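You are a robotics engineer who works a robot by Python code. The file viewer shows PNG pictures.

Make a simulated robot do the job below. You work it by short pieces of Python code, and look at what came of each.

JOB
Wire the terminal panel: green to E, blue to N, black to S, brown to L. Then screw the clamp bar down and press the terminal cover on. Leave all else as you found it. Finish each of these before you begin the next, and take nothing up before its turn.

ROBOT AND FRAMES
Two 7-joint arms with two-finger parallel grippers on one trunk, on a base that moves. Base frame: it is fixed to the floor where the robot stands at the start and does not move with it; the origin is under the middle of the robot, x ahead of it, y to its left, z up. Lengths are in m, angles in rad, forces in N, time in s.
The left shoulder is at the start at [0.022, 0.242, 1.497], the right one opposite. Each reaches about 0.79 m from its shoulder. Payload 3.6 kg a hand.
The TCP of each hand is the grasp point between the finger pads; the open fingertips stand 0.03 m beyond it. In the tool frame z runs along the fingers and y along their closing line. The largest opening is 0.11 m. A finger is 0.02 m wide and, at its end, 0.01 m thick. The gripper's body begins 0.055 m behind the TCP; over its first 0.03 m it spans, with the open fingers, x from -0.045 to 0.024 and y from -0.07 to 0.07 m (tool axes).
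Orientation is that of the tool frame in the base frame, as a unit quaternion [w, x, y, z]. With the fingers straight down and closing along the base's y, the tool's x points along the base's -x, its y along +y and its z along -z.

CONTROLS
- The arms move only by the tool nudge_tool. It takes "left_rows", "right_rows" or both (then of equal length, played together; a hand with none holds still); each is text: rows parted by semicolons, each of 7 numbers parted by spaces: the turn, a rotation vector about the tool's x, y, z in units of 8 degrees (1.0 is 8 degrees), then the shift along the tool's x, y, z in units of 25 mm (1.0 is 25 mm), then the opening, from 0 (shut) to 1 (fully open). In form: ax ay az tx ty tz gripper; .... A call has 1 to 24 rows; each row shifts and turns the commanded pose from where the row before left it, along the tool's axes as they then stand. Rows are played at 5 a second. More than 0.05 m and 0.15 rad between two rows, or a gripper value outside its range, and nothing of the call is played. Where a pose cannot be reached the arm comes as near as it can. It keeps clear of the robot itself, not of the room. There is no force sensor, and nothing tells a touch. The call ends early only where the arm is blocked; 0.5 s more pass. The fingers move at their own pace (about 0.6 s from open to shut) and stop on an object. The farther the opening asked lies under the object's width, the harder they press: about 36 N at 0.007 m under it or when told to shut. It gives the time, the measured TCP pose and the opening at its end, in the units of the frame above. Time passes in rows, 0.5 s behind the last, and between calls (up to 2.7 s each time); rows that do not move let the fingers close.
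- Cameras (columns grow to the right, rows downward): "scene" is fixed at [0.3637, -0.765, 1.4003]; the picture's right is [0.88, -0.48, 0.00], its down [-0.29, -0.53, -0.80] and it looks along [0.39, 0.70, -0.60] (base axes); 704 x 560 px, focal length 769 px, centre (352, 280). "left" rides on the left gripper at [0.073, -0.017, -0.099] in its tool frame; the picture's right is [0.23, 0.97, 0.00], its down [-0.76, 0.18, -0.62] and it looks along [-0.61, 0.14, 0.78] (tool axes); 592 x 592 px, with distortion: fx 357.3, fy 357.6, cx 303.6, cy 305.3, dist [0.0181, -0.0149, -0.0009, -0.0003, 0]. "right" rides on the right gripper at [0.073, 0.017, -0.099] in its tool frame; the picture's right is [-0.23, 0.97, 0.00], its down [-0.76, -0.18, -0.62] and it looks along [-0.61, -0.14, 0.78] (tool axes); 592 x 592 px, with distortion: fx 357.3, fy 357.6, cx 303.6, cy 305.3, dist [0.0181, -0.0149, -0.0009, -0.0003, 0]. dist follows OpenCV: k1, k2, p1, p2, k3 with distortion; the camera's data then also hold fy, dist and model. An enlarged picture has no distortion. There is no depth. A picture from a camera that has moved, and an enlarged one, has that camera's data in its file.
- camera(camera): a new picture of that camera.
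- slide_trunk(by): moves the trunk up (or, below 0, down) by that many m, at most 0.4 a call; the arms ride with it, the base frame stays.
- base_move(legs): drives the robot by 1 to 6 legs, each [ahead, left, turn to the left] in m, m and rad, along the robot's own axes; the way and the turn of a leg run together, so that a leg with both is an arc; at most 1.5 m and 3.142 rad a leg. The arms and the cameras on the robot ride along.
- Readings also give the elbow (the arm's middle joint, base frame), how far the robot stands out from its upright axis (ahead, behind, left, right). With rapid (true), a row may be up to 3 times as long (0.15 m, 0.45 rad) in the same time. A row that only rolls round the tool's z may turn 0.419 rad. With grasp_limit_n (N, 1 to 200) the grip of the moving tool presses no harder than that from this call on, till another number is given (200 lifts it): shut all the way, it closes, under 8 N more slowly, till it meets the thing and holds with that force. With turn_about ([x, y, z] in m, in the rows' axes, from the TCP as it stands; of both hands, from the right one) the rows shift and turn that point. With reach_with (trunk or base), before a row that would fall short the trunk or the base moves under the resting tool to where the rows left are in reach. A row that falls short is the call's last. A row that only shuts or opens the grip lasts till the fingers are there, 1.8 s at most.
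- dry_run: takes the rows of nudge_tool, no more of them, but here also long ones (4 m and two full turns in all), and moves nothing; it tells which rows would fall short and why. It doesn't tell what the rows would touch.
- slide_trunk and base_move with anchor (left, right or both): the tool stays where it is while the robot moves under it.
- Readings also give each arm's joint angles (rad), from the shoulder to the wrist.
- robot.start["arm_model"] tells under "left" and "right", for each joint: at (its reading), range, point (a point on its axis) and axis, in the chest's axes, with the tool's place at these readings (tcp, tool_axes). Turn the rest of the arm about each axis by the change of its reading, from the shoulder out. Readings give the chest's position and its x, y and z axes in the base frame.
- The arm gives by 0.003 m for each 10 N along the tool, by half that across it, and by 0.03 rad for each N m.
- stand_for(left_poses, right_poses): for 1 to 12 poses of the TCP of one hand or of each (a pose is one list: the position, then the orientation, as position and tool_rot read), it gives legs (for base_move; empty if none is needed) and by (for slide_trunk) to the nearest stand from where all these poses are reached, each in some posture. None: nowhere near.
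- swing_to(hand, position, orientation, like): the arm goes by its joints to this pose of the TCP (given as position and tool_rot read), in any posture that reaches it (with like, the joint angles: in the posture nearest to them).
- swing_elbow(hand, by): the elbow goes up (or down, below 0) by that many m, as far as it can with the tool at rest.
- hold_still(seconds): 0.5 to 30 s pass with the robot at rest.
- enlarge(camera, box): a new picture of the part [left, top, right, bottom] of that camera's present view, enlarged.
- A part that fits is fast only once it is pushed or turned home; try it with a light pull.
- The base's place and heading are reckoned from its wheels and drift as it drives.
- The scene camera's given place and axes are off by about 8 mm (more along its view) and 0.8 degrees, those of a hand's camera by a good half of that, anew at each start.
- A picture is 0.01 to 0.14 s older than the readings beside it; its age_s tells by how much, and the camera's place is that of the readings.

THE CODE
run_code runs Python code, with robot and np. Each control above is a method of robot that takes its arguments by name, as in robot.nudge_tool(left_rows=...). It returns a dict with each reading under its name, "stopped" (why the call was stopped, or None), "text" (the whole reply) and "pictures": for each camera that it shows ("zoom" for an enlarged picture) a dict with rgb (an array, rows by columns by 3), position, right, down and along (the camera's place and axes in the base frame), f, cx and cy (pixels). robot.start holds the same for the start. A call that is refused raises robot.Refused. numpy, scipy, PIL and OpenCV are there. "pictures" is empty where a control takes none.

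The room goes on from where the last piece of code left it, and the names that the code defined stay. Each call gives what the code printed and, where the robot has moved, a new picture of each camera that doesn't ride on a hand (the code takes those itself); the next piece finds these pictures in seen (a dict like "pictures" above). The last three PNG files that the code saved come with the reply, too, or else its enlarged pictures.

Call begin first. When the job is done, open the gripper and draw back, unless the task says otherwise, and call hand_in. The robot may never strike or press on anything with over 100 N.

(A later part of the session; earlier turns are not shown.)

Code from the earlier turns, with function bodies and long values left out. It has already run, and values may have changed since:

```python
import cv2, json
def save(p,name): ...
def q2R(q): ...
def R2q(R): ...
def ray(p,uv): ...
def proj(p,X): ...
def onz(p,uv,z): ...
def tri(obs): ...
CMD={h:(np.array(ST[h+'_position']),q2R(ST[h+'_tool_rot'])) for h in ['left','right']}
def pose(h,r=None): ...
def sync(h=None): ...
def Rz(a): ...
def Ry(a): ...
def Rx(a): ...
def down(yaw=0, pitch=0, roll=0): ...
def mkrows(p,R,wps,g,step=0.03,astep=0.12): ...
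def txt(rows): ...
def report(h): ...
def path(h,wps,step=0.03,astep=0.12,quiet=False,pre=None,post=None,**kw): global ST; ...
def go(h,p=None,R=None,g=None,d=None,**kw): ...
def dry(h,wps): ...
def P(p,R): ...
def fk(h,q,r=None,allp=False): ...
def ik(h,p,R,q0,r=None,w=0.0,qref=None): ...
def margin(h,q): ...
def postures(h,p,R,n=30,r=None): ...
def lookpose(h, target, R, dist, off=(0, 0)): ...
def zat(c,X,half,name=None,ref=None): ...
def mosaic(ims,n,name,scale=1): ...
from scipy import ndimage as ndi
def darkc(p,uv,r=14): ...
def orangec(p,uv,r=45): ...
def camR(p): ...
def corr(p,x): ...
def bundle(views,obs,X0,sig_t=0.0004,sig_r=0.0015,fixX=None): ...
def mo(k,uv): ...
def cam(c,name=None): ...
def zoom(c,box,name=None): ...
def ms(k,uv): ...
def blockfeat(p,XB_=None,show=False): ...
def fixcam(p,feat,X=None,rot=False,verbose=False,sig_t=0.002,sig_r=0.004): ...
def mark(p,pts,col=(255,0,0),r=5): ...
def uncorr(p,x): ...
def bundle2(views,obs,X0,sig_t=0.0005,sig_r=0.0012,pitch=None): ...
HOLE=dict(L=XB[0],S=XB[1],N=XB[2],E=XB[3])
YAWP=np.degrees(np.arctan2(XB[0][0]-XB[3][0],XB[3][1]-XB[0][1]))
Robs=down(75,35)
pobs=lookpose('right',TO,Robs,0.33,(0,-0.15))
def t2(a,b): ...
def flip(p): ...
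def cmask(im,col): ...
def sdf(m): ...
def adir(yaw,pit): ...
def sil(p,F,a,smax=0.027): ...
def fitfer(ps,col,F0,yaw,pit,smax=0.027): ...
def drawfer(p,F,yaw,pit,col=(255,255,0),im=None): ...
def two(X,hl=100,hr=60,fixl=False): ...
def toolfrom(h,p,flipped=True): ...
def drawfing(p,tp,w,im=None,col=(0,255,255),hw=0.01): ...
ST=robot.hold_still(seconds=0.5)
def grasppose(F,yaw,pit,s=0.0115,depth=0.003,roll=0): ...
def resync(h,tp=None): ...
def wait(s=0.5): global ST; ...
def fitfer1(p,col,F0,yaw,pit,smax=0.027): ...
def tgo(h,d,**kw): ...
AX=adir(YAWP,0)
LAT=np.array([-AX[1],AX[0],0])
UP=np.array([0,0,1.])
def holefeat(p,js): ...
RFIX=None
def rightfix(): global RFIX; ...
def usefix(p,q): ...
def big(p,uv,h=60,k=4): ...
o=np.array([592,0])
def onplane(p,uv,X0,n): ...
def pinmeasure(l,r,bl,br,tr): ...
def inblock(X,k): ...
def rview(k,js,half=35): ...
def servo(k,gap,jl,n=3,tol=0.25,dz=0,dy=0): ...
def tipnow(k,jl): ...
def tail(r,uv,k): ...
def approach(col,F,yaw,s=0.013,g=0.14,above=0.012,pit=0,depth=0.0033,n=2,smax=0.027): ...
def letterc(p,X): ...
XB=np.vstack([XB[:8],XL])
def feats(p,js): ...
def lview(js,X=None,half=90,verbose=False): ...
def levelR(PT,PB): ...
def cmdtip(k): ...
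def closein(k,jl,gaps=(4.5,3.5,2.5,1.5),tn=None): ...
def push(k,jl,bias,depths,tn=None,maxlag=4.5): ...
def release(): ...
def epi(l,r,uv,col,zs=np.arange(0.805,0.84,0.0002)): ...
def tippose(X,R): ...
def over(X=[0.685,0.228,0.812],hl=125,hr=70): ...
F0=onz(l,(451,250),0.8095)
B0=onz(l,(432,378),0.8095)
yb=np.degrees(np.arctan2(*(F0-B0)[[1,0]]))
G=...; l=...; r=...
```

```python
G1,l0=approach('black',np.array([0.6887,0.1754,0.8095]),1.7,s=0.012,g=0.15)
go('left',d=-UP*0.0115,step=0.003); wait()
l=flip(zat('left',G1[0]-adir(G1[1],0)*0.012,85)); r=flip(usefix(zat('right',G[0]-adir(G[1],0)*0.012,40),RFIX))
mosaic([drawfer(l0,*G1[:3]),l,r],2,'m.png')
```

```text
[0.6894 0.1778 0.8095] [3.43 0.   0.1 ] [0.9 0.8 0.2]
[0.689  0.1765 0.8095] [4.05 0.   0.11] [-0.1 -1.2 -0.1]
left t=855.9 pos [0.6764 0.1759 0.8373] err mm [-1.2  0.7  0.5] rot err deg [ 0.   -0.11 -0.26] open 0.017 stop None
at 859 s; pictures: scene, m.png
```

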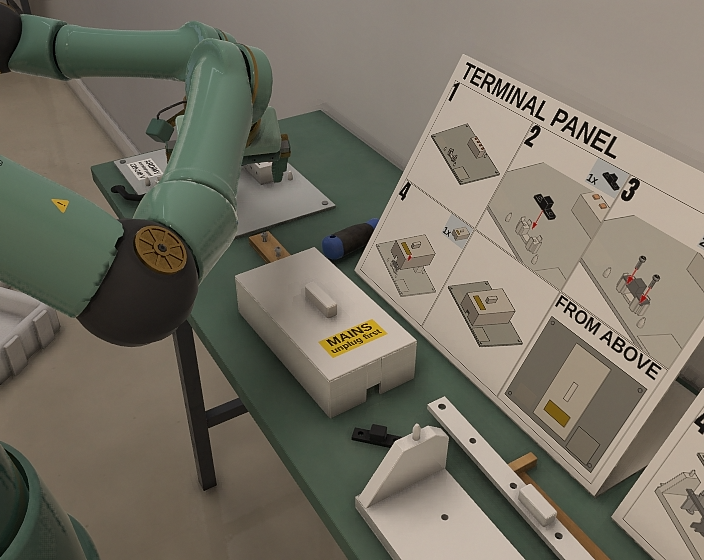

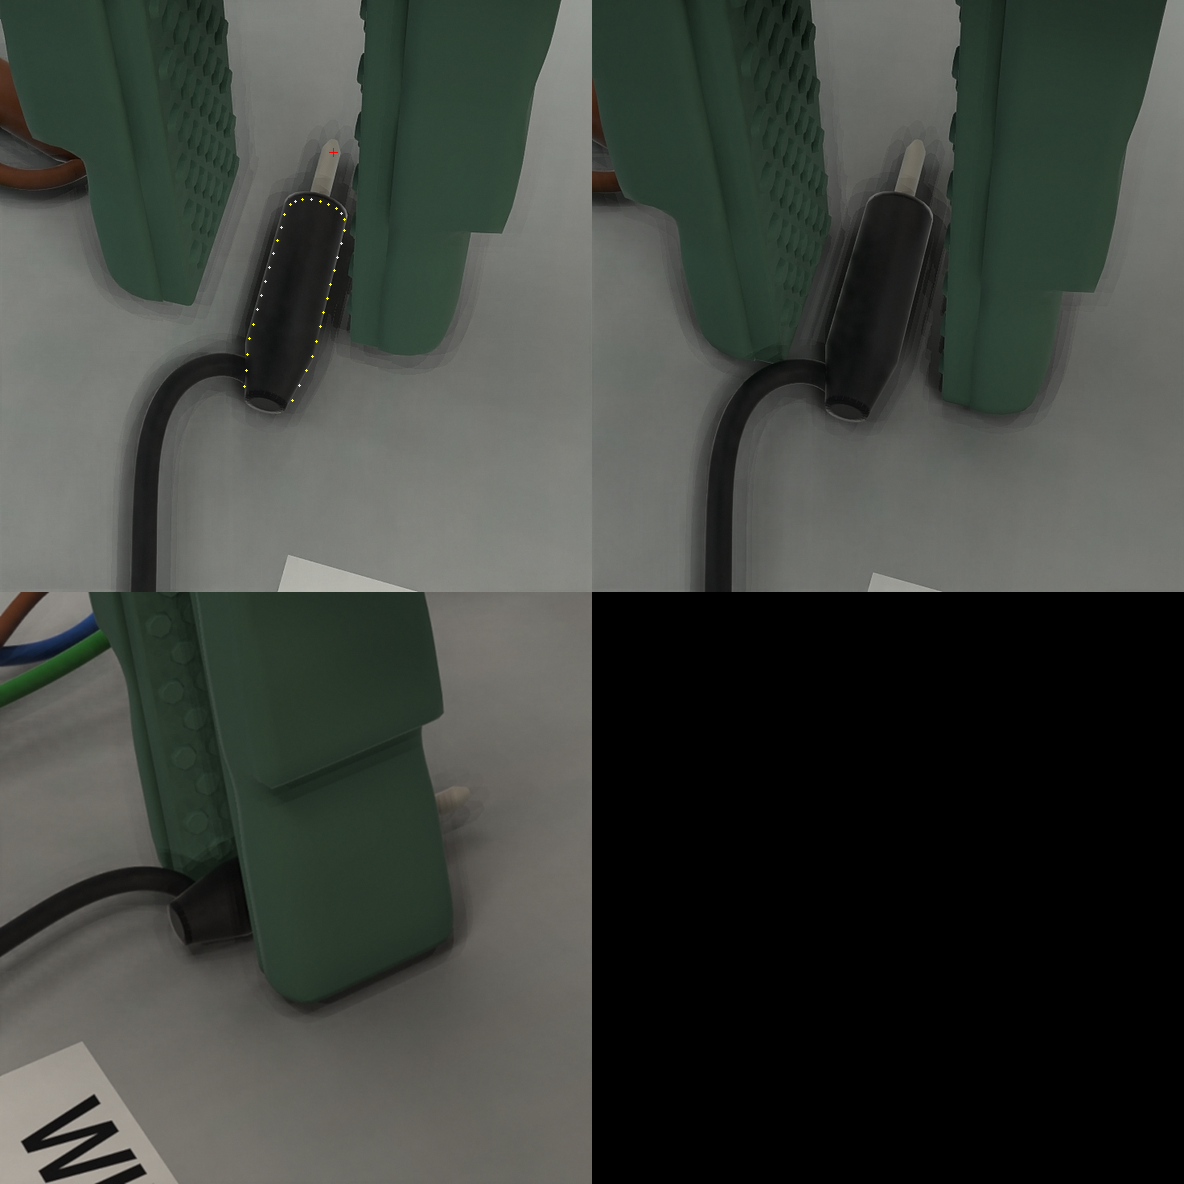

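```python
go('left',g=0,grasp_limit_n=30); wait()
PT=np.array([-0.0228,0.0005,0.0265]); Ri=down(YAWP)
p0=CMD['left'][0]
path('left',[(p0+[0.002,0,0.016],Ri),([0.705,0.19,0.856],Ri),(HOLE['S']-AX*0.008+UP*0.008-Ri@PT,Ri)],step=0.004,astep=0.06); wait()
go('right',pobs,Robs,step=0.01); wait()
rightfix()
l=flip(zat('left',[0.722,0.218,0.826],105)); f=feats(l,[0,8]); f.update({j:u for j,u in blockfeat(l).items() if j==4}); l=fixcam(l,f,verbose=True)
r=flip(usefix(zat('right',[0.722,0.225,0.826],42),RFIX))
mosaic([mark(l,proj(l,XB)),mark(r,proj(r,XB[:4]))],2,'m.png')
```

```text
left t=863.7 pos [0.6759 0.1756 0.8357] err mm [-1.7  0.4 -1.1] rot err deg [-0.11 -0.   -0.26] open 0.0069 stop None
left t=869.9 pos [0.7168 0.2234 0.8568] err mm [ 0.1 -0.1  0.7] rot err deg [-0.    0.11 -0.08] open 0.0069 stop None
right t=872.4 pos [0.6552 0.0667 0.925 ] err mm [ 0.9  0.1 -1.4] rot err deg [-0.13  0.13  0.04] open 0.1102 stop None
fix 6 pts, shift mm [ 0.43  0.98 -0.94] rms px 0.63
fix 1 pts, shift mm [-0.22 -0.71 -0.18] rms px 0.01
at 877 s; pictures: scene, m.png
```

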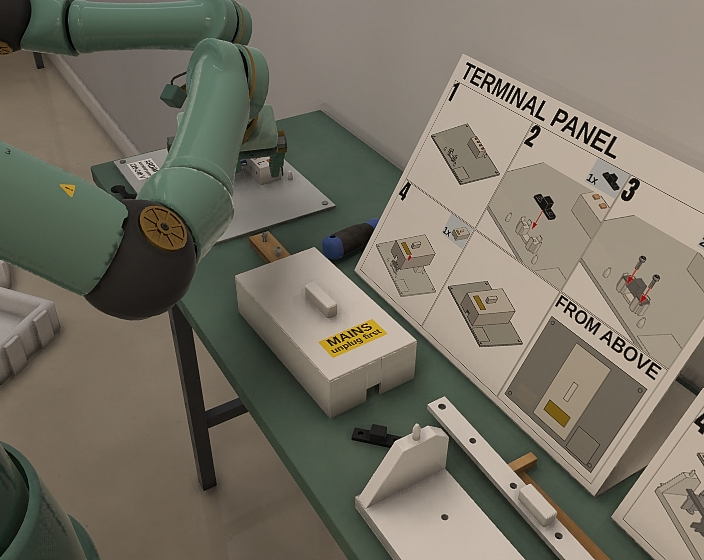

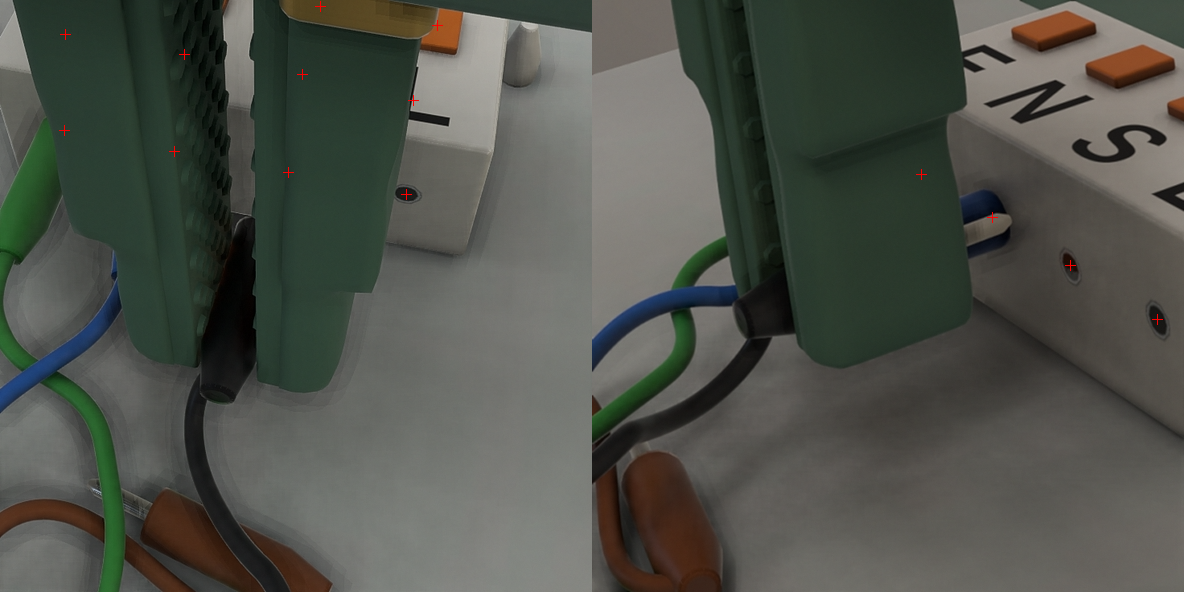

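```python
tp=toolfrom('left',l)
def sidepin(r,tp,bk,tip):
    X0=tp[0]+tp[1]@[0,0.0005,0.0265]; n=tp[1][:,1]
    B=onplane(r,np.array(bk)-o,X0,n); Tt=onplane(r,np.array(tip)-o,X0,n)
    print('tail tool',tp[1].T@(B-tp[0]),'tip tool',tp[1].T@(Tt-tp[0]),'len',np.linalg.norm(B-Tt),'pitch',np.degrees(np.arcsin((Tt-B)[2]/np.linalg.norm(B-Tt))))
    return tp[1].T@(Tt-tp[0]),tp[1].T@(B-tp[0])
r=fixcam(r,holefeat(r,[0,1]),sig_t=0.0005,verbose=True)
PT,PB=sidepin(r,tp,(742,319),(1012,219))
print(pinmeasure(l,r,(220,394),(742,319),(1012,219)))
Ri=levelR(PT,PB)
go('left',HOLE['S']-AX*0.0065-Ri@PT,Ri,step=0.002,astep=0.04); wait()
l=lview([0],[0.724,0.218,0.824],105,verbose=True); r=rview('S',[0,1],38)
tp=toolfrom('left',l); print(inblock(tp[0]+tp[1]@PT,'S'))
mosaic([mark(l,proj(l,np.vstack([XB[:4],tp[0]+tp[1]@PB]))),mark(r,proj(r,np.vstack([XB[:4],tp[0]+tp[1]@PT,tp[0]+tp[1]@PB])))],2,'m.png')
```

```text
fix 2 pts, shift mm [ 0.12  0.19 -0.2 ] rms px 1.27
tail tool [0.0137 0.0005 0.0266] tip tool [-0.0244  0.0005  0.026 ] len 0.03814182218529681 pitch 0.7809607231552005
back tool [ 0.0139 -0.0001  0.0262] [0. 0.] tip tool [-0.0241 -0.0001  0.0257] len 0.0380281023477755 pitch 0.7679322364000349
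(array([-0.0241, -0.0001,  0.0257]), array([ 0.0139, -0.0001,  0.0262]))
left t=881.9 pos [0.716  0.2235 0.8474] err mm [-0.9 -0.  -0.6] rot err deg [ 0.13 -0.36 -0.08] open 0.0069 stop None
fix 1 pts, shift mm [-0.24 -0.17 -0.19] rms px 0.00
[-7.99  0.87 -0.31]
at 885 s; pictures: scene, m.png
```

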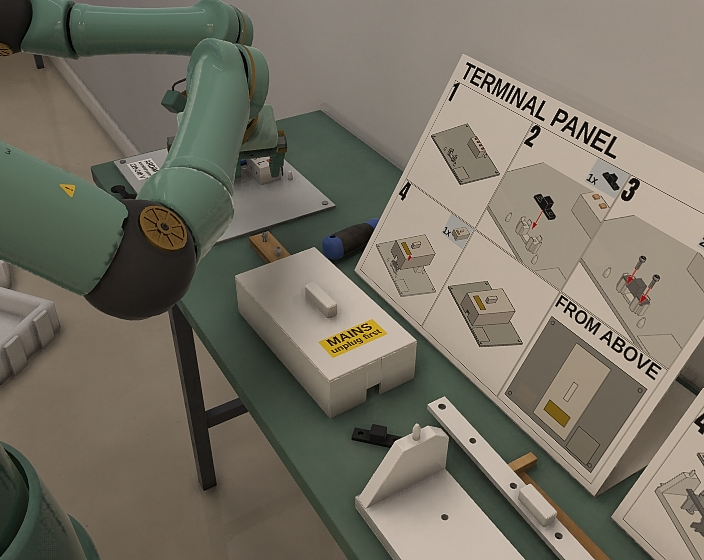

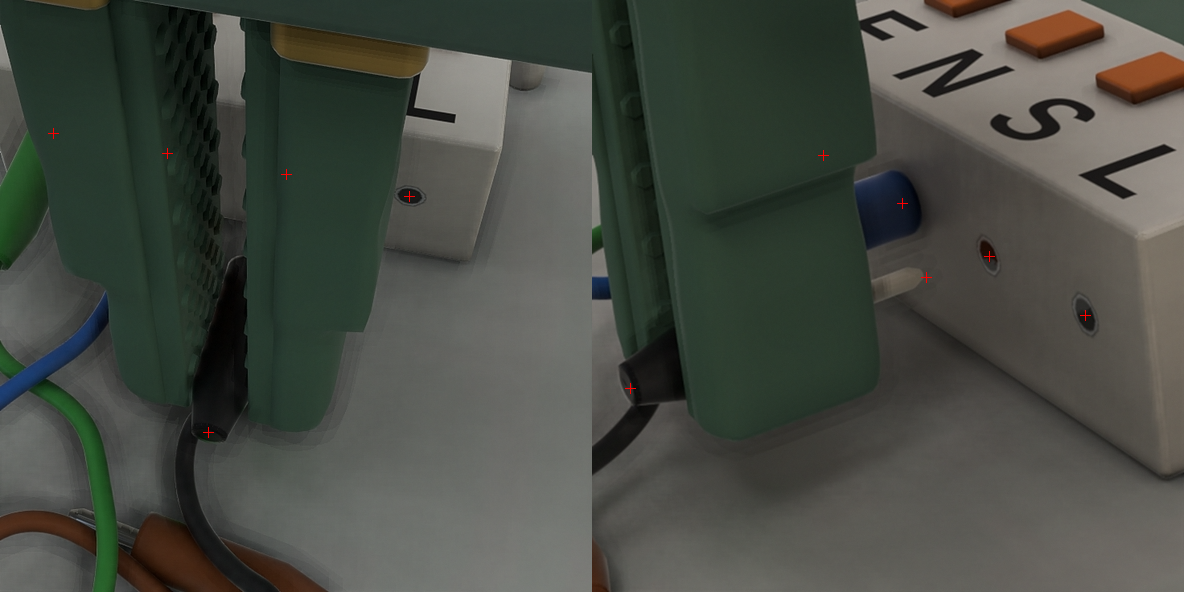

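```python
PT[1]=0.0002
def setref(l,r,tipuv,patchuv,half=38):
    global REF
    tp=toolfrom('left',l); n=tp[1][:,1]
    tip=onplane(r,np.array(tipuv)-o,tp[0]+tp[1]@PT,n); u,v=np.array(patchuv)-o
    Q=onplane(r,(u,v),tp[0]+tp[1]@[0,-0.016,0.01],n)
    REF=dict(r=r,tip=tip,Q=Q,T=cv2.cvtColor(r['rgb'],cv2.COLOR_RGB2GRAY)[v-30:v+31,u-25:u+96].astype(np.float32),half=half,ly=(tp[0]+tp[1]@PT)@LAT)
    return tip
def track(r):
    g=cv2.cvtColor(r['rgb'],cv2.COLOR_RGB2GRAY).astype(np.float32); M=cv2.matchTemplate(g,REF['T'],cv2.TM_CCOEFF_NORMED)
    y,x=np.unravel_index(M.argmax(),M.shape); f=lambda a,b,c:0.5*(a-c)/(a-2*b+c)
    return np.array([x+f(*M[y,x-1:x+2])+25,y+f(*M[y-1:y+2,x])+30]),M.max()
def tipnow2(k,jl):
    l=lview(jl,half=70); tp=toolfrom('left',l); dy=(tp[0]+tp[1]@PT)@LAT-REF['ly']
    r=flip(usefix(zat('right',HOLE[k]-AX*0.014,REF['half']),RFIX)); r=fixcam(r,feats(r,JR),sig_t=0.0005)
    uv,sc=track(r); Q=onplane(r,uv,REF['Q']+LAT*dy,LAT)
    if sc<0.85: print('weak match',sc)
    return inblock(REF['tip']+Q-REF['Q'],k)
JR=[0,8]
r=fixcam(r,feats(r,JR),sig_t=0.0005,verbose=True)
print(inblock(setref(l,r,(924,274),(715,218)),'S'),tipnow2('S',[0]))
bias=closein('S',[0],tn=tipnow2); push('S',[0],bias,[2.5],tn=tipnow2)
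mosaic([flip(zat('left',HOLE['S']-AX*0.015,70)),rview('S',[0])],2,'m.png')
```

```text
fix 1 pts, shift mm [0.01 0.18 0.31] rms px 0.03
[-8.48  0.57  0.79] [-8.61  0.5   0.87]
gap 4.5 [-6.03  0.56  1.27] bias [-1.53  0.56  1.27]
gap 3.5 [-4.12 -0.17  0.82] bias [-1.84  0.48  1.68]
gap 2.5 [-2.18 -0.38  0.79] bias [-1.73  0.35  1.94]
gap 1.5 [-2.01 -0.35  0.84] bias [-1.86  0.26  2.15]
ask 2.5 [ 1.94 -0.02  0.72] [-0.003, -0.013, 1.0, 0.001] 0.0069
at 911 s; pictures: scene, m.png
```

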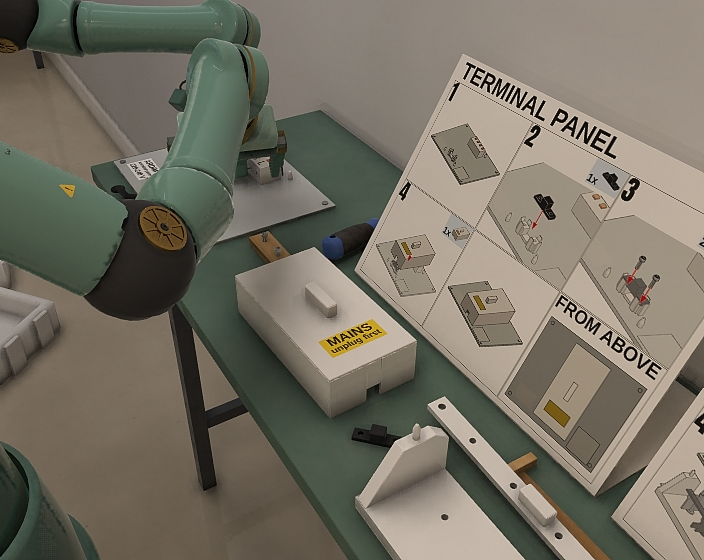

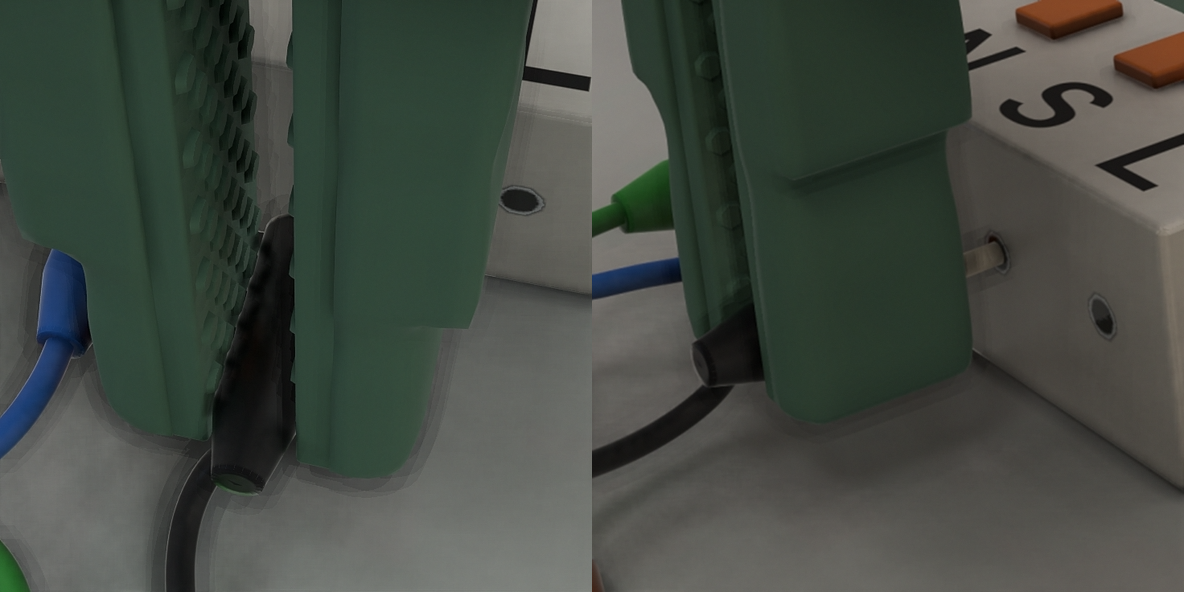

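```python
report('left'); print(cmdtip('S'), tipnow('S',[0]), inblock(pose('left')[0]+pose('left')[1]@PT,'S'), inblock(fk('left',ST['left_joint angles'])[0]+pose('left')[1]@PT,'S'))
r=flip(usefix(zat('right',HOLE['S']-AX*0.014,38),RFIX)); f=feats(r,JR); print(f); r=fixcam(r,f,sig_t=0.0005,verbose=True); uv,sc=track(r); print(uv,sc)
l=flip(zat('left',[0.71,0.235,0.82],110))
mosaic([mark(r,list(proj(r,XB))+[uv]),mark(REF['r'],list(proj(REF['r'],XB))+[(123,218)]),l],2,'m.png')
```

```text
left t=905.7 pos [0.7258 0.2235 0.847 ] err mm [-2.  -0.4  1.2] rot err deg [ 0.13 -0.47 -0.08] open 0.0069 stop None
[ 4.36 -0.26 -2.16] [ 2.79  0.06 -1.01] [ 2.59 -0.55 -0.77] [2.69 0.82 1.12]
{0: array([495.595, 321.09 ])}
fix 1 pts, shift mm [-0.03  0.44  0.75] rms px 0.06
[215.5748 192.9017] 0.9821404
at 917 s; pictures: m.png
```

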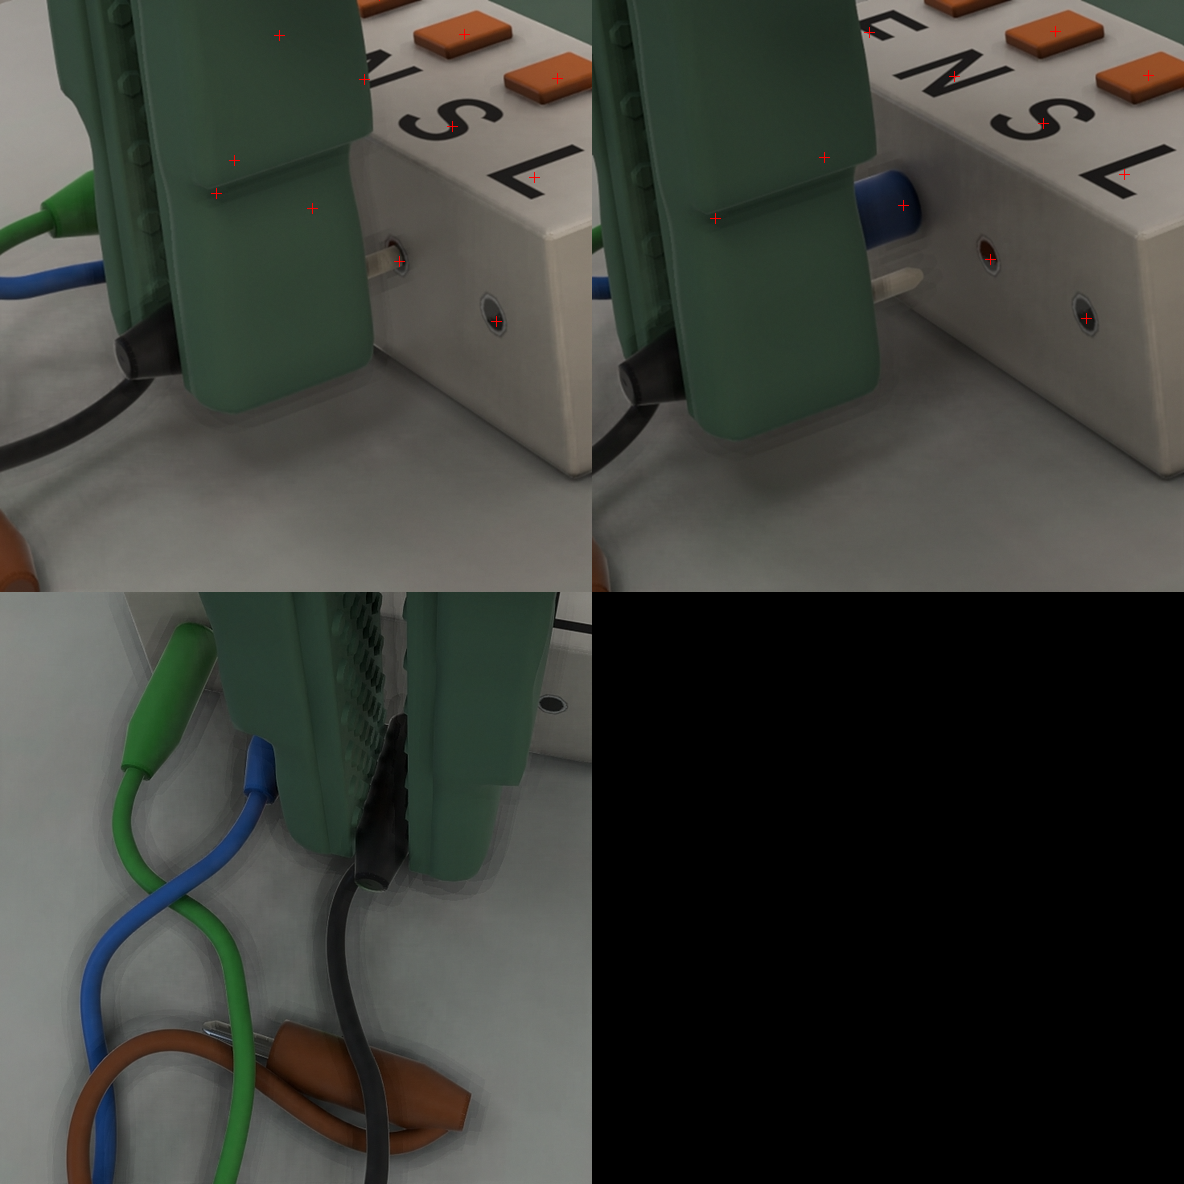

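```python
def darkblob(p,X):
    im=p['rgb'].astype(float); g=im.mean(2); u=proj(p,X)[0]; sc=p['f']/np.linalg.norm(X-p['position'])/1000
    v0,u0=int(u[1]),int(u[0]); h=int(5*sc); w=np.percentile(g[max(v0-h,0):v0+h,max(u0-h,0):u0+h],80)
    lab,n=ndi.label((g<0.58*w)&(im[...,0]-im[...,2]<25)); best=None
    for k in range(1,n+1):
        m=lab==k
        if m.sum()<3*sc*sc or m.sum()>70*sc*sc or m[0].any() or m[-1].any() or m[:,0].any() or m[:,-1].any(): continue
        c=np.array(ndi.center_of_mass(m))[::-1]
        if np.linalg.norm(c-u)<2*sc and (best is None or np.linalg.norm(c-u)<np.linalg.norm(best-u)): best=c
    return best
def feats(p,js):
    out=holefeat(p,[j for j in js if j<4])
    for j in js:
        if j>=8:
            c=darkblob(p,XB[j])
            if c is not None: out[j]=c
    return out
JR=[8]
f=feats(REF['r'],[8,9]); print(f); r0=fixcam(REF['r'],f,sig_t=0.0005,verbose=True)
sh=r0['position']-REF['r']['position']; REF['tip']=REF['tip']+sh; REF['Q']=REF['Q']+sh
print(tipnow2('S',[0]))
bias[2]=1.2
push('S',[0],bias,[6,9,12,14,15,16],tn=tipnow2)
mosaic([flip(zat('left',HOLE['S']-AX*0.015,70)),rview('S',[])],2,'m.png')
```

```text
{8: array([530.2791, 170.0439]), 9: array([449.2687, 119.2326])}
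fix 2 pts, shift mm [ 0.03 -0.26 -0.38] rms px 0.09
[ 2.15 -0.21 -0.09]
ask 6 [ 5.71 -0.29  0.17] [-0.007, -0.012, 1.0, 0.002] 0.0069
ask 9 [ 7.22 -0.29  0.23] [-0.008, -0.012, 1.0, 0.002] 0.0069
ask 12 [10.84 -0.31  0.27] [-0.009, -0.011, 1.0, 0.001] 0.0069
Traceback (most recent call last):
  File "code58", line 16, in push
    t=tn(k,jl); print('ask',g,t,ST['left_tool_rot'],ST['left_opening'])
  File "code76", line 16, in tipnow2
    r=flip(usefix(zat('right',HOLE[k]-AX*0.014,REF['half']),RFIX)); r=fixcam(r,feats(r,JR),sig_t=0.0005)
                                                                      ~~~~~~^^^^^^^^^^^^^^^^^^^^^^^^^^^^
  File "code22", line 26, in fixcam
    s=least_squares(f,np.zeros(6 if rot else 3),x_scale=1e-3,loss='soft_l1',f_scale=3)
  File "code22", line 25, in f
    return np.r_[(proj(corr(p,xx),X[js])-U).ravel()/0.5,x[:3]/sig_t,x[3:]/sig_r]
                  ~~~~~~~~~~~~~~~~~~~~~~^~
ValueError: operands could not be broadcast together with shapes (0,2) (0,)
at 937 s; pictures: scene, 875_zoom.png, 878_zoom.png, 880_zoom.png
```

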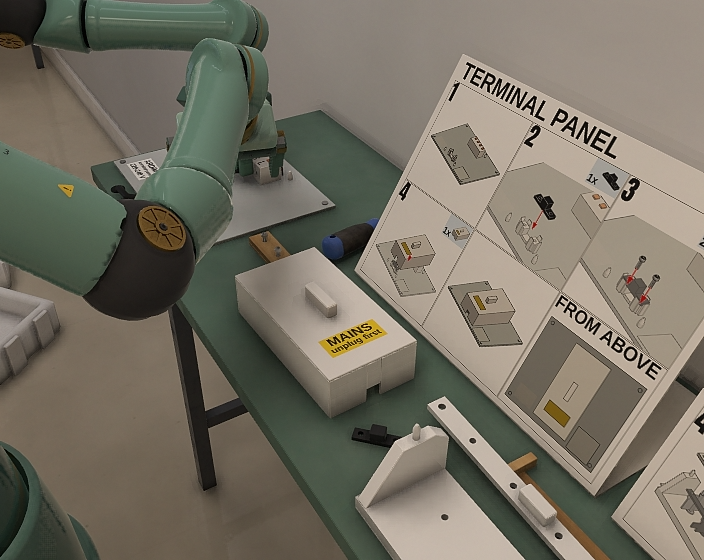

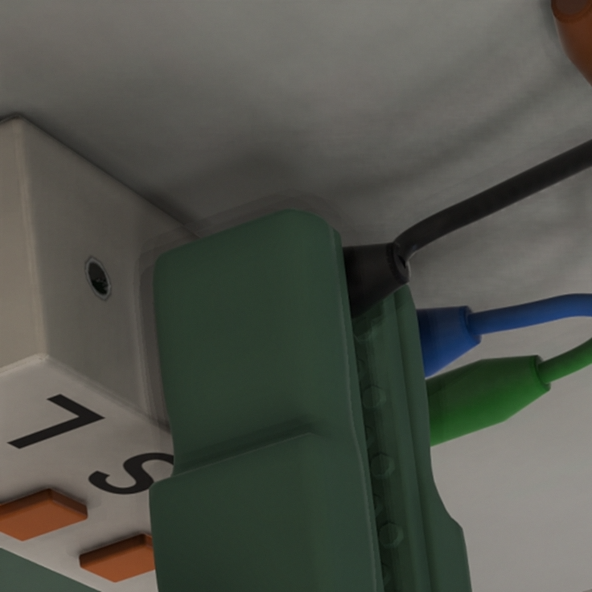

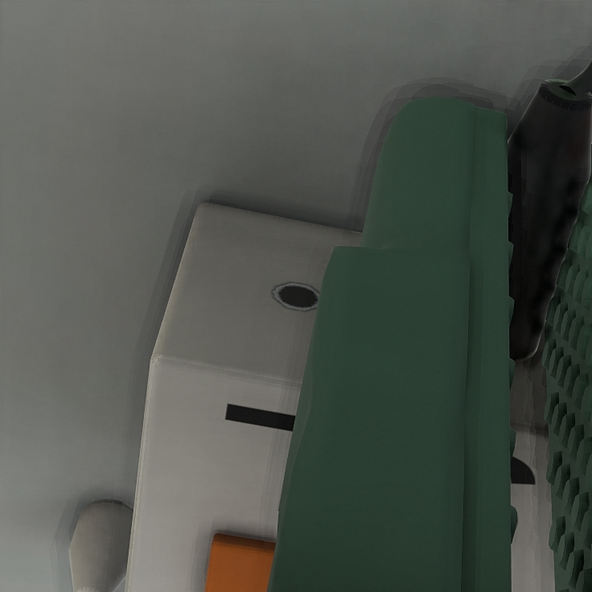

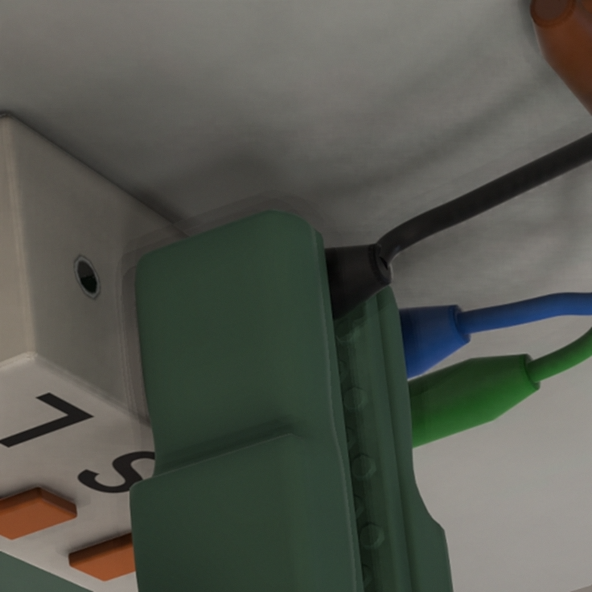

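```python
_fixcam=fixcam
def fixcam(p,feat,**kw): return _fixcam(p,feat,**kw) if feat else p
def tipnow2(k,jl):
    l=lview(jl,half=70); tp=toolfrom('left',l); dy=(tp[0]+tp[1]@PT)@LAT-REF['ly']
    r=flip(usefix(zat('right',HOLE[k]-AX*REF.get('back',0.010),REF['half']),RFIX)); r=fixcam(r,feats(r,JR),sig_t=0.0005)
    uv,sc=track(r); Q=onplane(r,uv,REF['Q']+LAT*dy,LAT)
    if sc<0.85: print('weak match',sc)
    return inblock(REF['tip']+Q-REF['Q'],k)
print(tipnow2('S',[0]))
push('S',[0],bias,[15,16],tn=tipnow2)
mosaic([flip(zat('left',[0.70,0.23,0.82],130)),rview('S',[])],2,'m.png')
```

```text
[12.   -0.34  0.15]
ask 15 [12.07 -0.35  0.23] [-0.01, -0.012, 1.0, 0.002] 0.0069
ask 16 [12.07 -0.35  0.22] [-0.01, -0.012, 1.0, 0.002] 0.0069
at 952 s; pictures: scene, m.png
```

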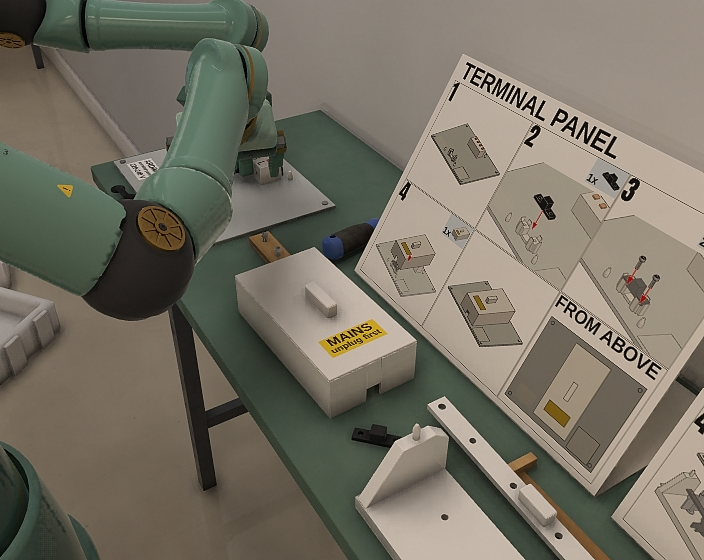

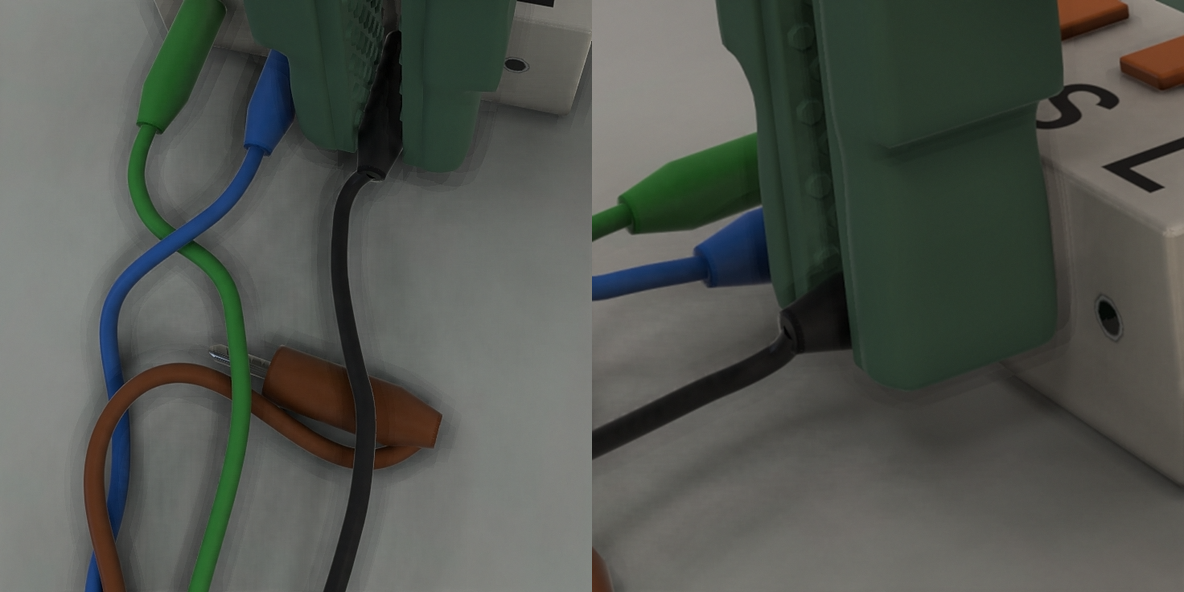

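```python
release()
go('left',[0.69,0.225,0.885],down(YAWP),g=0.9,step=0.01); wait()
l,r=over([0.69,0.228,0.812],135,70); r2=rview('S',[],38)
mosaic([l,r,r2],2,'m.png')
```

```text
left t=962.0 pos [0.6901 0.2256 0.8859] err mm [0.1 0.6 0.9] rot err deg [ 0.34  0.23 -0.08] open 0.099 stop None
fix 5 pts, shift mm [-0.11  0.16  0.12] rms px 0.10
at 968 s; pictures: scene, m.png
```

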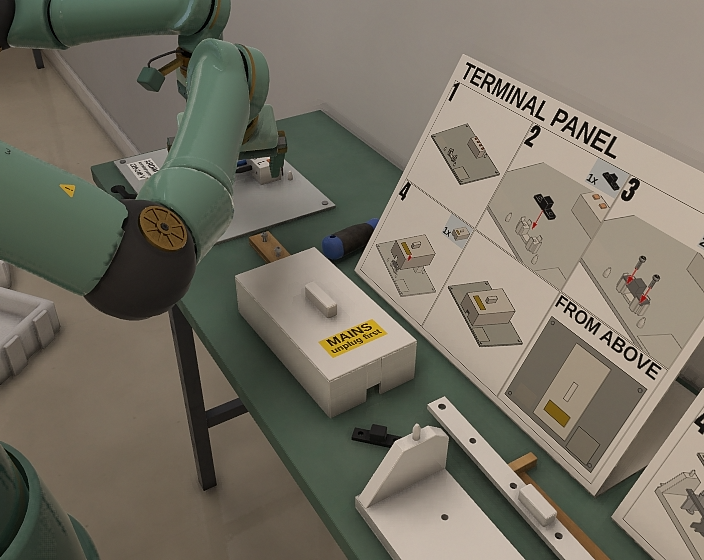

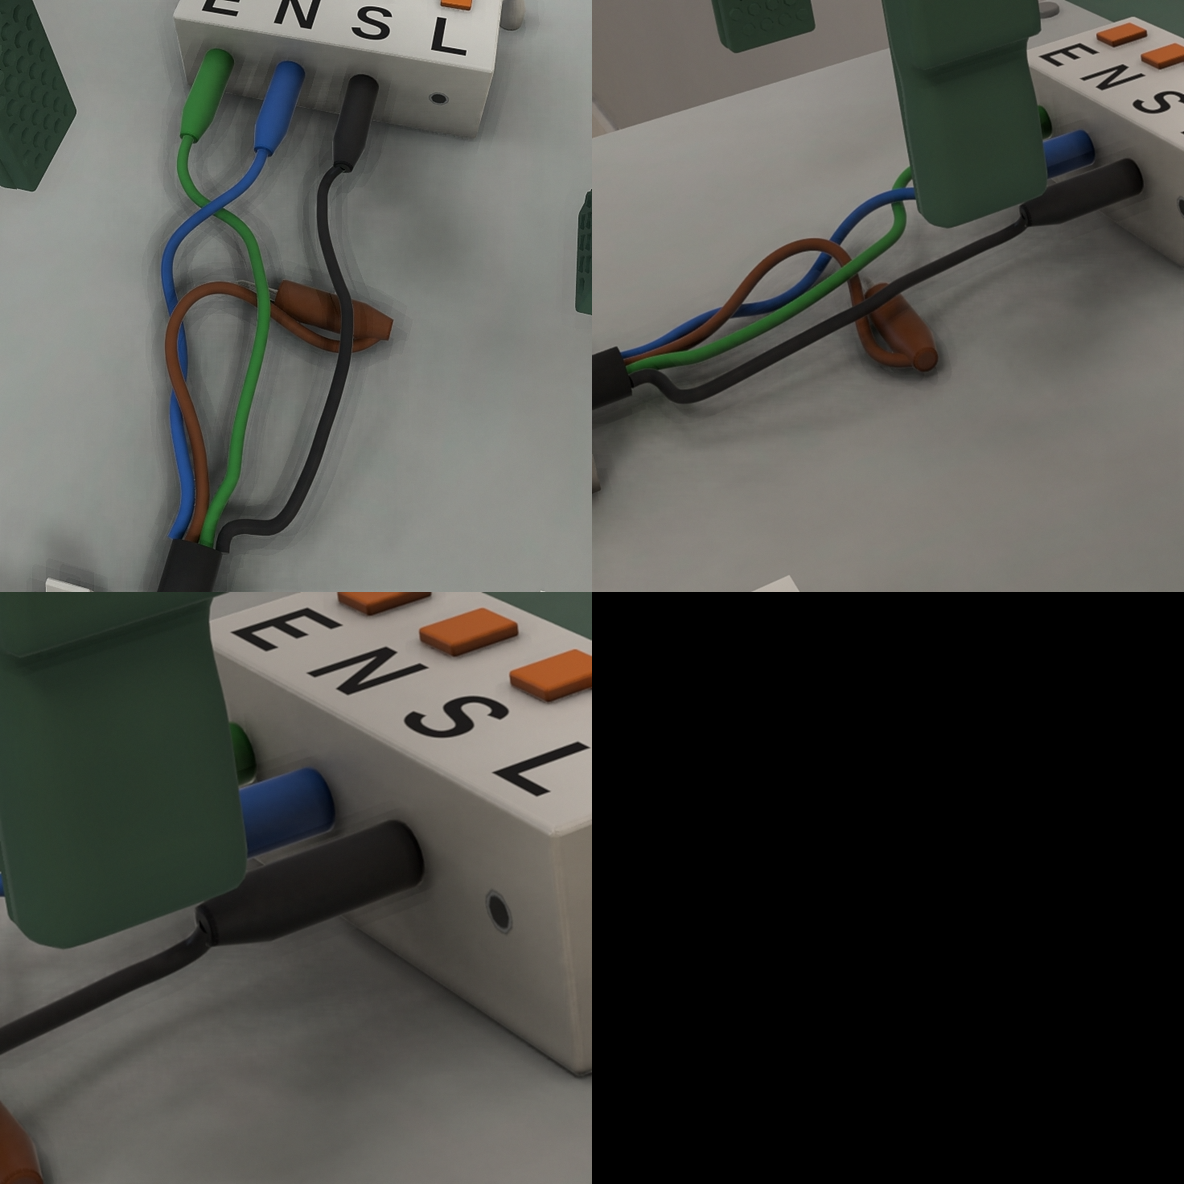

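```python
G=fitfer([l,r],'brown',onz(l,(280,292),0.8095),85,0); print(G)
for uv in [(335,400),(345,350),(347,320),(335,270)]: print('black',uv,epi(l,r,uv,'black'))
go('right',pobs+[-0.01,-0.05,0.015],Robs,step=0.01)
Rg=down(G[1]); Tl=G[0]-adir(G[1],G[2])*0.027; print(Tl)
go('left',[Tl[0],Tl[1]-0.004,0.862],Rg,g=0.22,step=0.01); wait()
l,r=over([0.683,0.215,0.811],75,40)
mosaic([drawfer(l,*G[:3]),drawfer(r,*G[:3])],2,'m.png')
```

```text
(array([0.6895, 0.2322, 0.8095]), np.float64(88.66981630192826), np.float64(0.7590313999862497), np.float64(0.3798688295311253))
black (335, 400) [array([0.6683, 0.213 , 0.8183])]
black (345, 350) [array([0.6834, 0.2142, 0.8055]), array([0.6783, 0.2134, 0.8197]), array([0.6741, 0.2127, 0.8313])]
black (347, 320) [array([0.6845, 0.2144, 0.8202]), array([0.6787, 0.2135, 0.835 ])]
black (335, 270) [array([0.6956, 0.2198, 0.8191])]
right t=972.9 pos [0.6456 0.0163 0.9409] err mm [ 1.3 -0.3 -0.5] rot err deg [-0.12  0.18 -0.11] open 0.1102 stop None
[0.6889 0.2052 0.8092]
left t=976.3 pos [0.6874 0.2011 0.8609] err mm [-1.5 -0.1 -1.1] rot err deg [0.41 0.08 0.36] open 0.0247 stop None
fix 5 pts, shift mm [-0.12 -0.04  0.01] rms px 0.10
at 981 s; pictures: scene, m.png
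```

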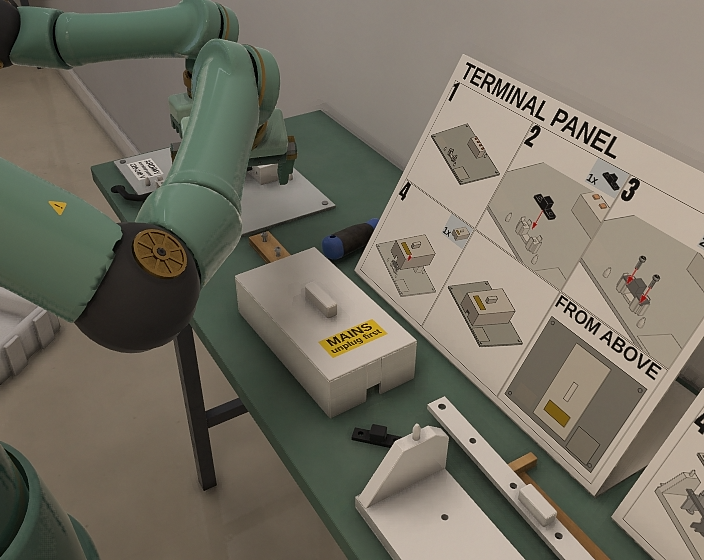

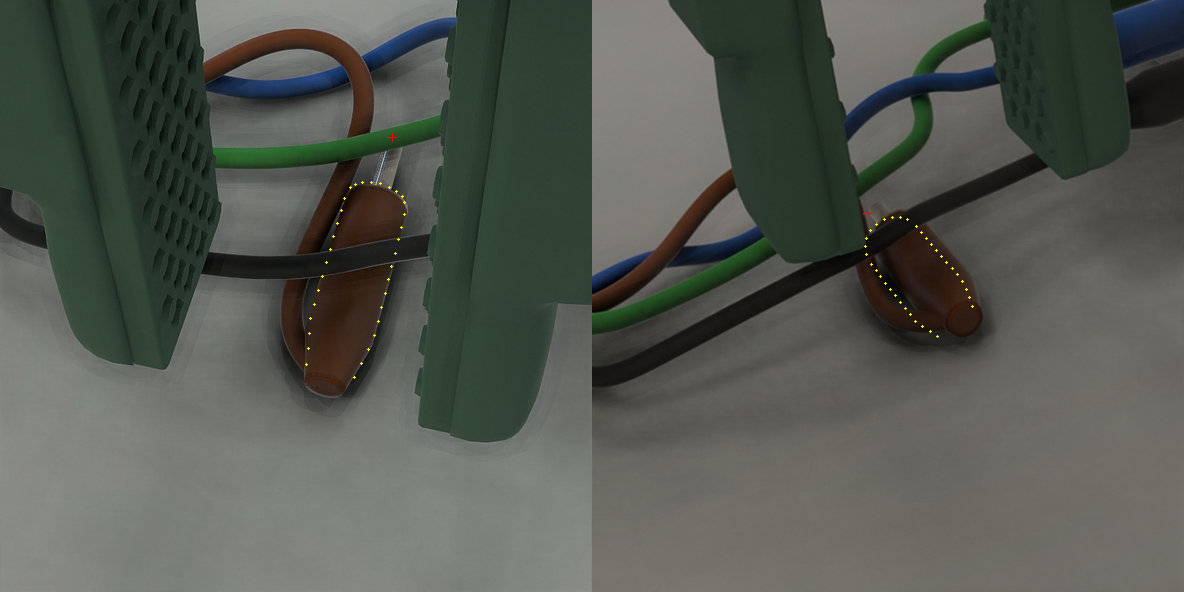

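```python
go('left',[0.6888,0.2005,0.848],g=0.17,step=0.004,quiet=True); go('left',[0.6888,0.2005,0.8372],step=0.003)
go('left',[0.6888,0.2085,0.837],step=0.002)
l0=flip(zat('left',[0.686,0.215,0.811],80))
go('left',g=0,grasp_limit_n=15); wait()
l=flip(zat('left',[0.686,0.215,0.811],80)); r=flip(usefix(zat('right',[0.686,0.215,0.811],45),RFIX))
mosaic([l0,l,r],2,'m.png')
```

```text
left t=987.0 pos [0.6885 0.2019 0.8378] err mm [-0.3  1.4  0.6] rot err deg [ 0.41  0.08 -0.05] open 0.0188 stop None
left t=988.4 pos [0.6889 0.2082 0.8389] err mm [ 0.1 -0.3  1.9] rot err deg [0.41 0.08 0.2 ] open 0.0188 stop None
left t=990.9 pos [0.6879 0.2085 0.839 ] err mm [-0.9 -0.   2. ] rot err deg [ 0.24 -0.08  0.03] open 0.0071 stop None
at 991 s; pictures: scene, m.png
```

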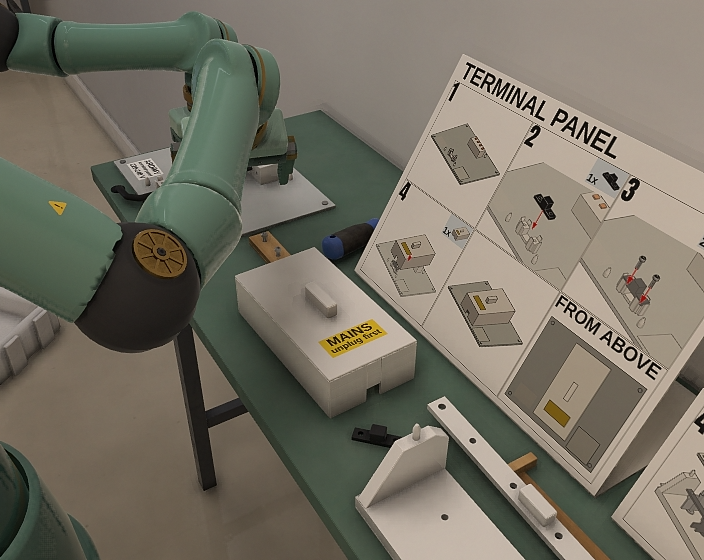

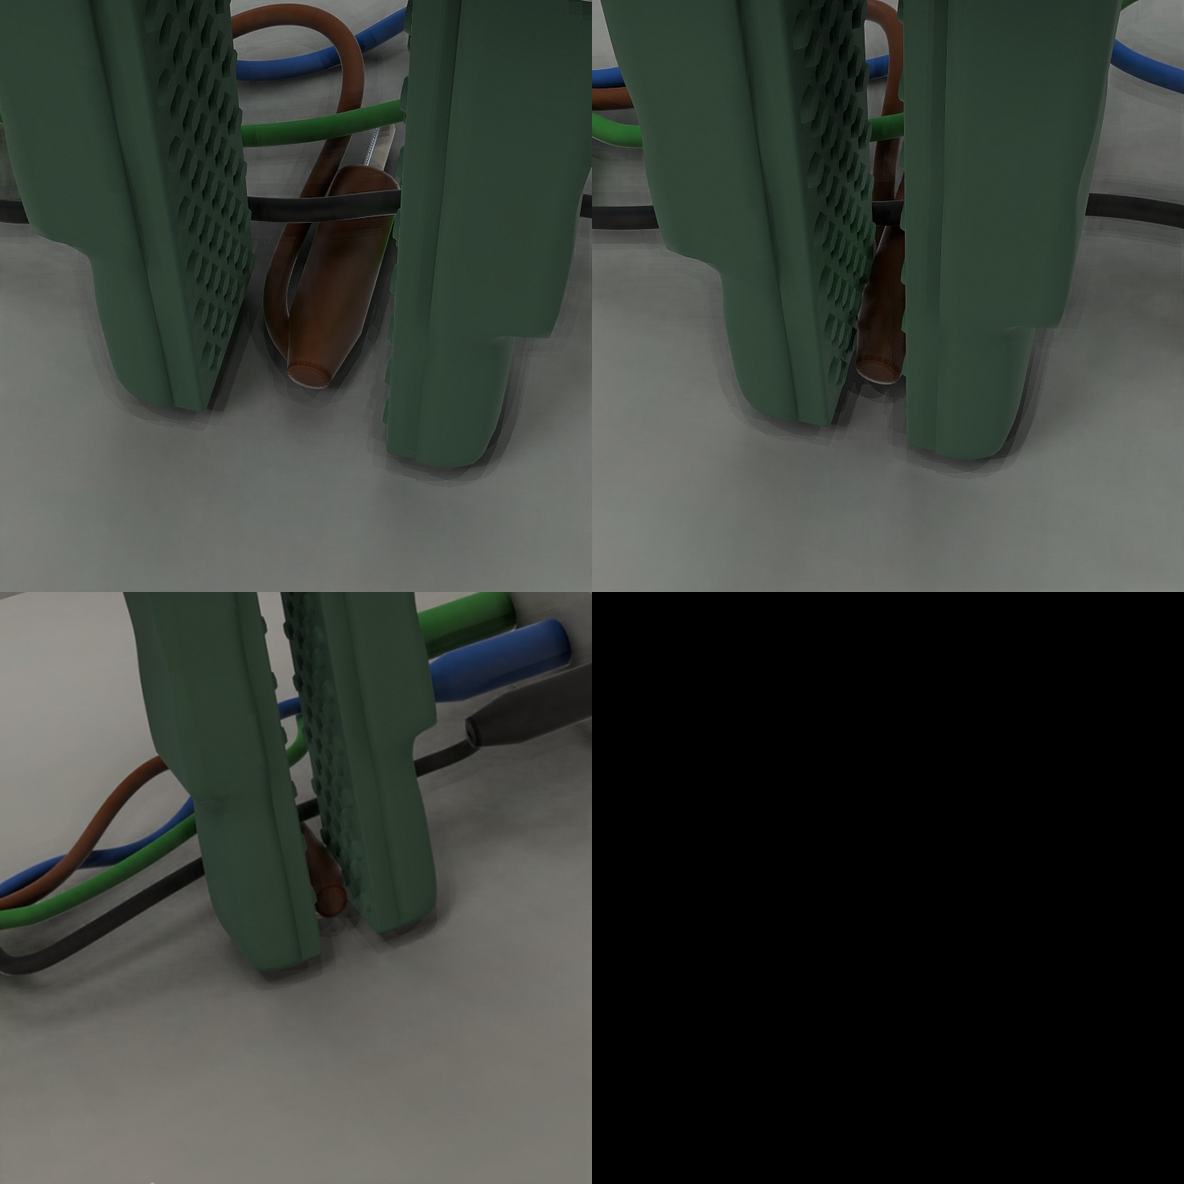

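```python
go('left',d=[-0.003,-0.026,0.0015],step=0.002); 
l0=flip(zat('left',[0.68,0.21,0.811],110))
go('left',[0.682,0.180,0.8385],down(5),step=0.002,astep=0.07); wait()
l=flip(zat('left',[0.68,0.205,0.811],125)); r=flip(usefix(zat('right',[0.68,0.2,0.811],60),RFIX))
mosaic([l0,l,r],2,'m.png')
```

```text
left t=994.5 pos [0.6852 0.1824 0.8389] err mm [-0.6 -0.1  0.4] rot err deg [ 0.24 -0.08  0.03] open 0.0071 stop None
left t=999.2 pos [0.6819 0.1796 0.8389] err mm [-0.1 -0.4  0.4] rot err deg [ 0.   -0.   -0.07] open 0.0071 stop None
at 1000 s; pictures: scene, m.png
```

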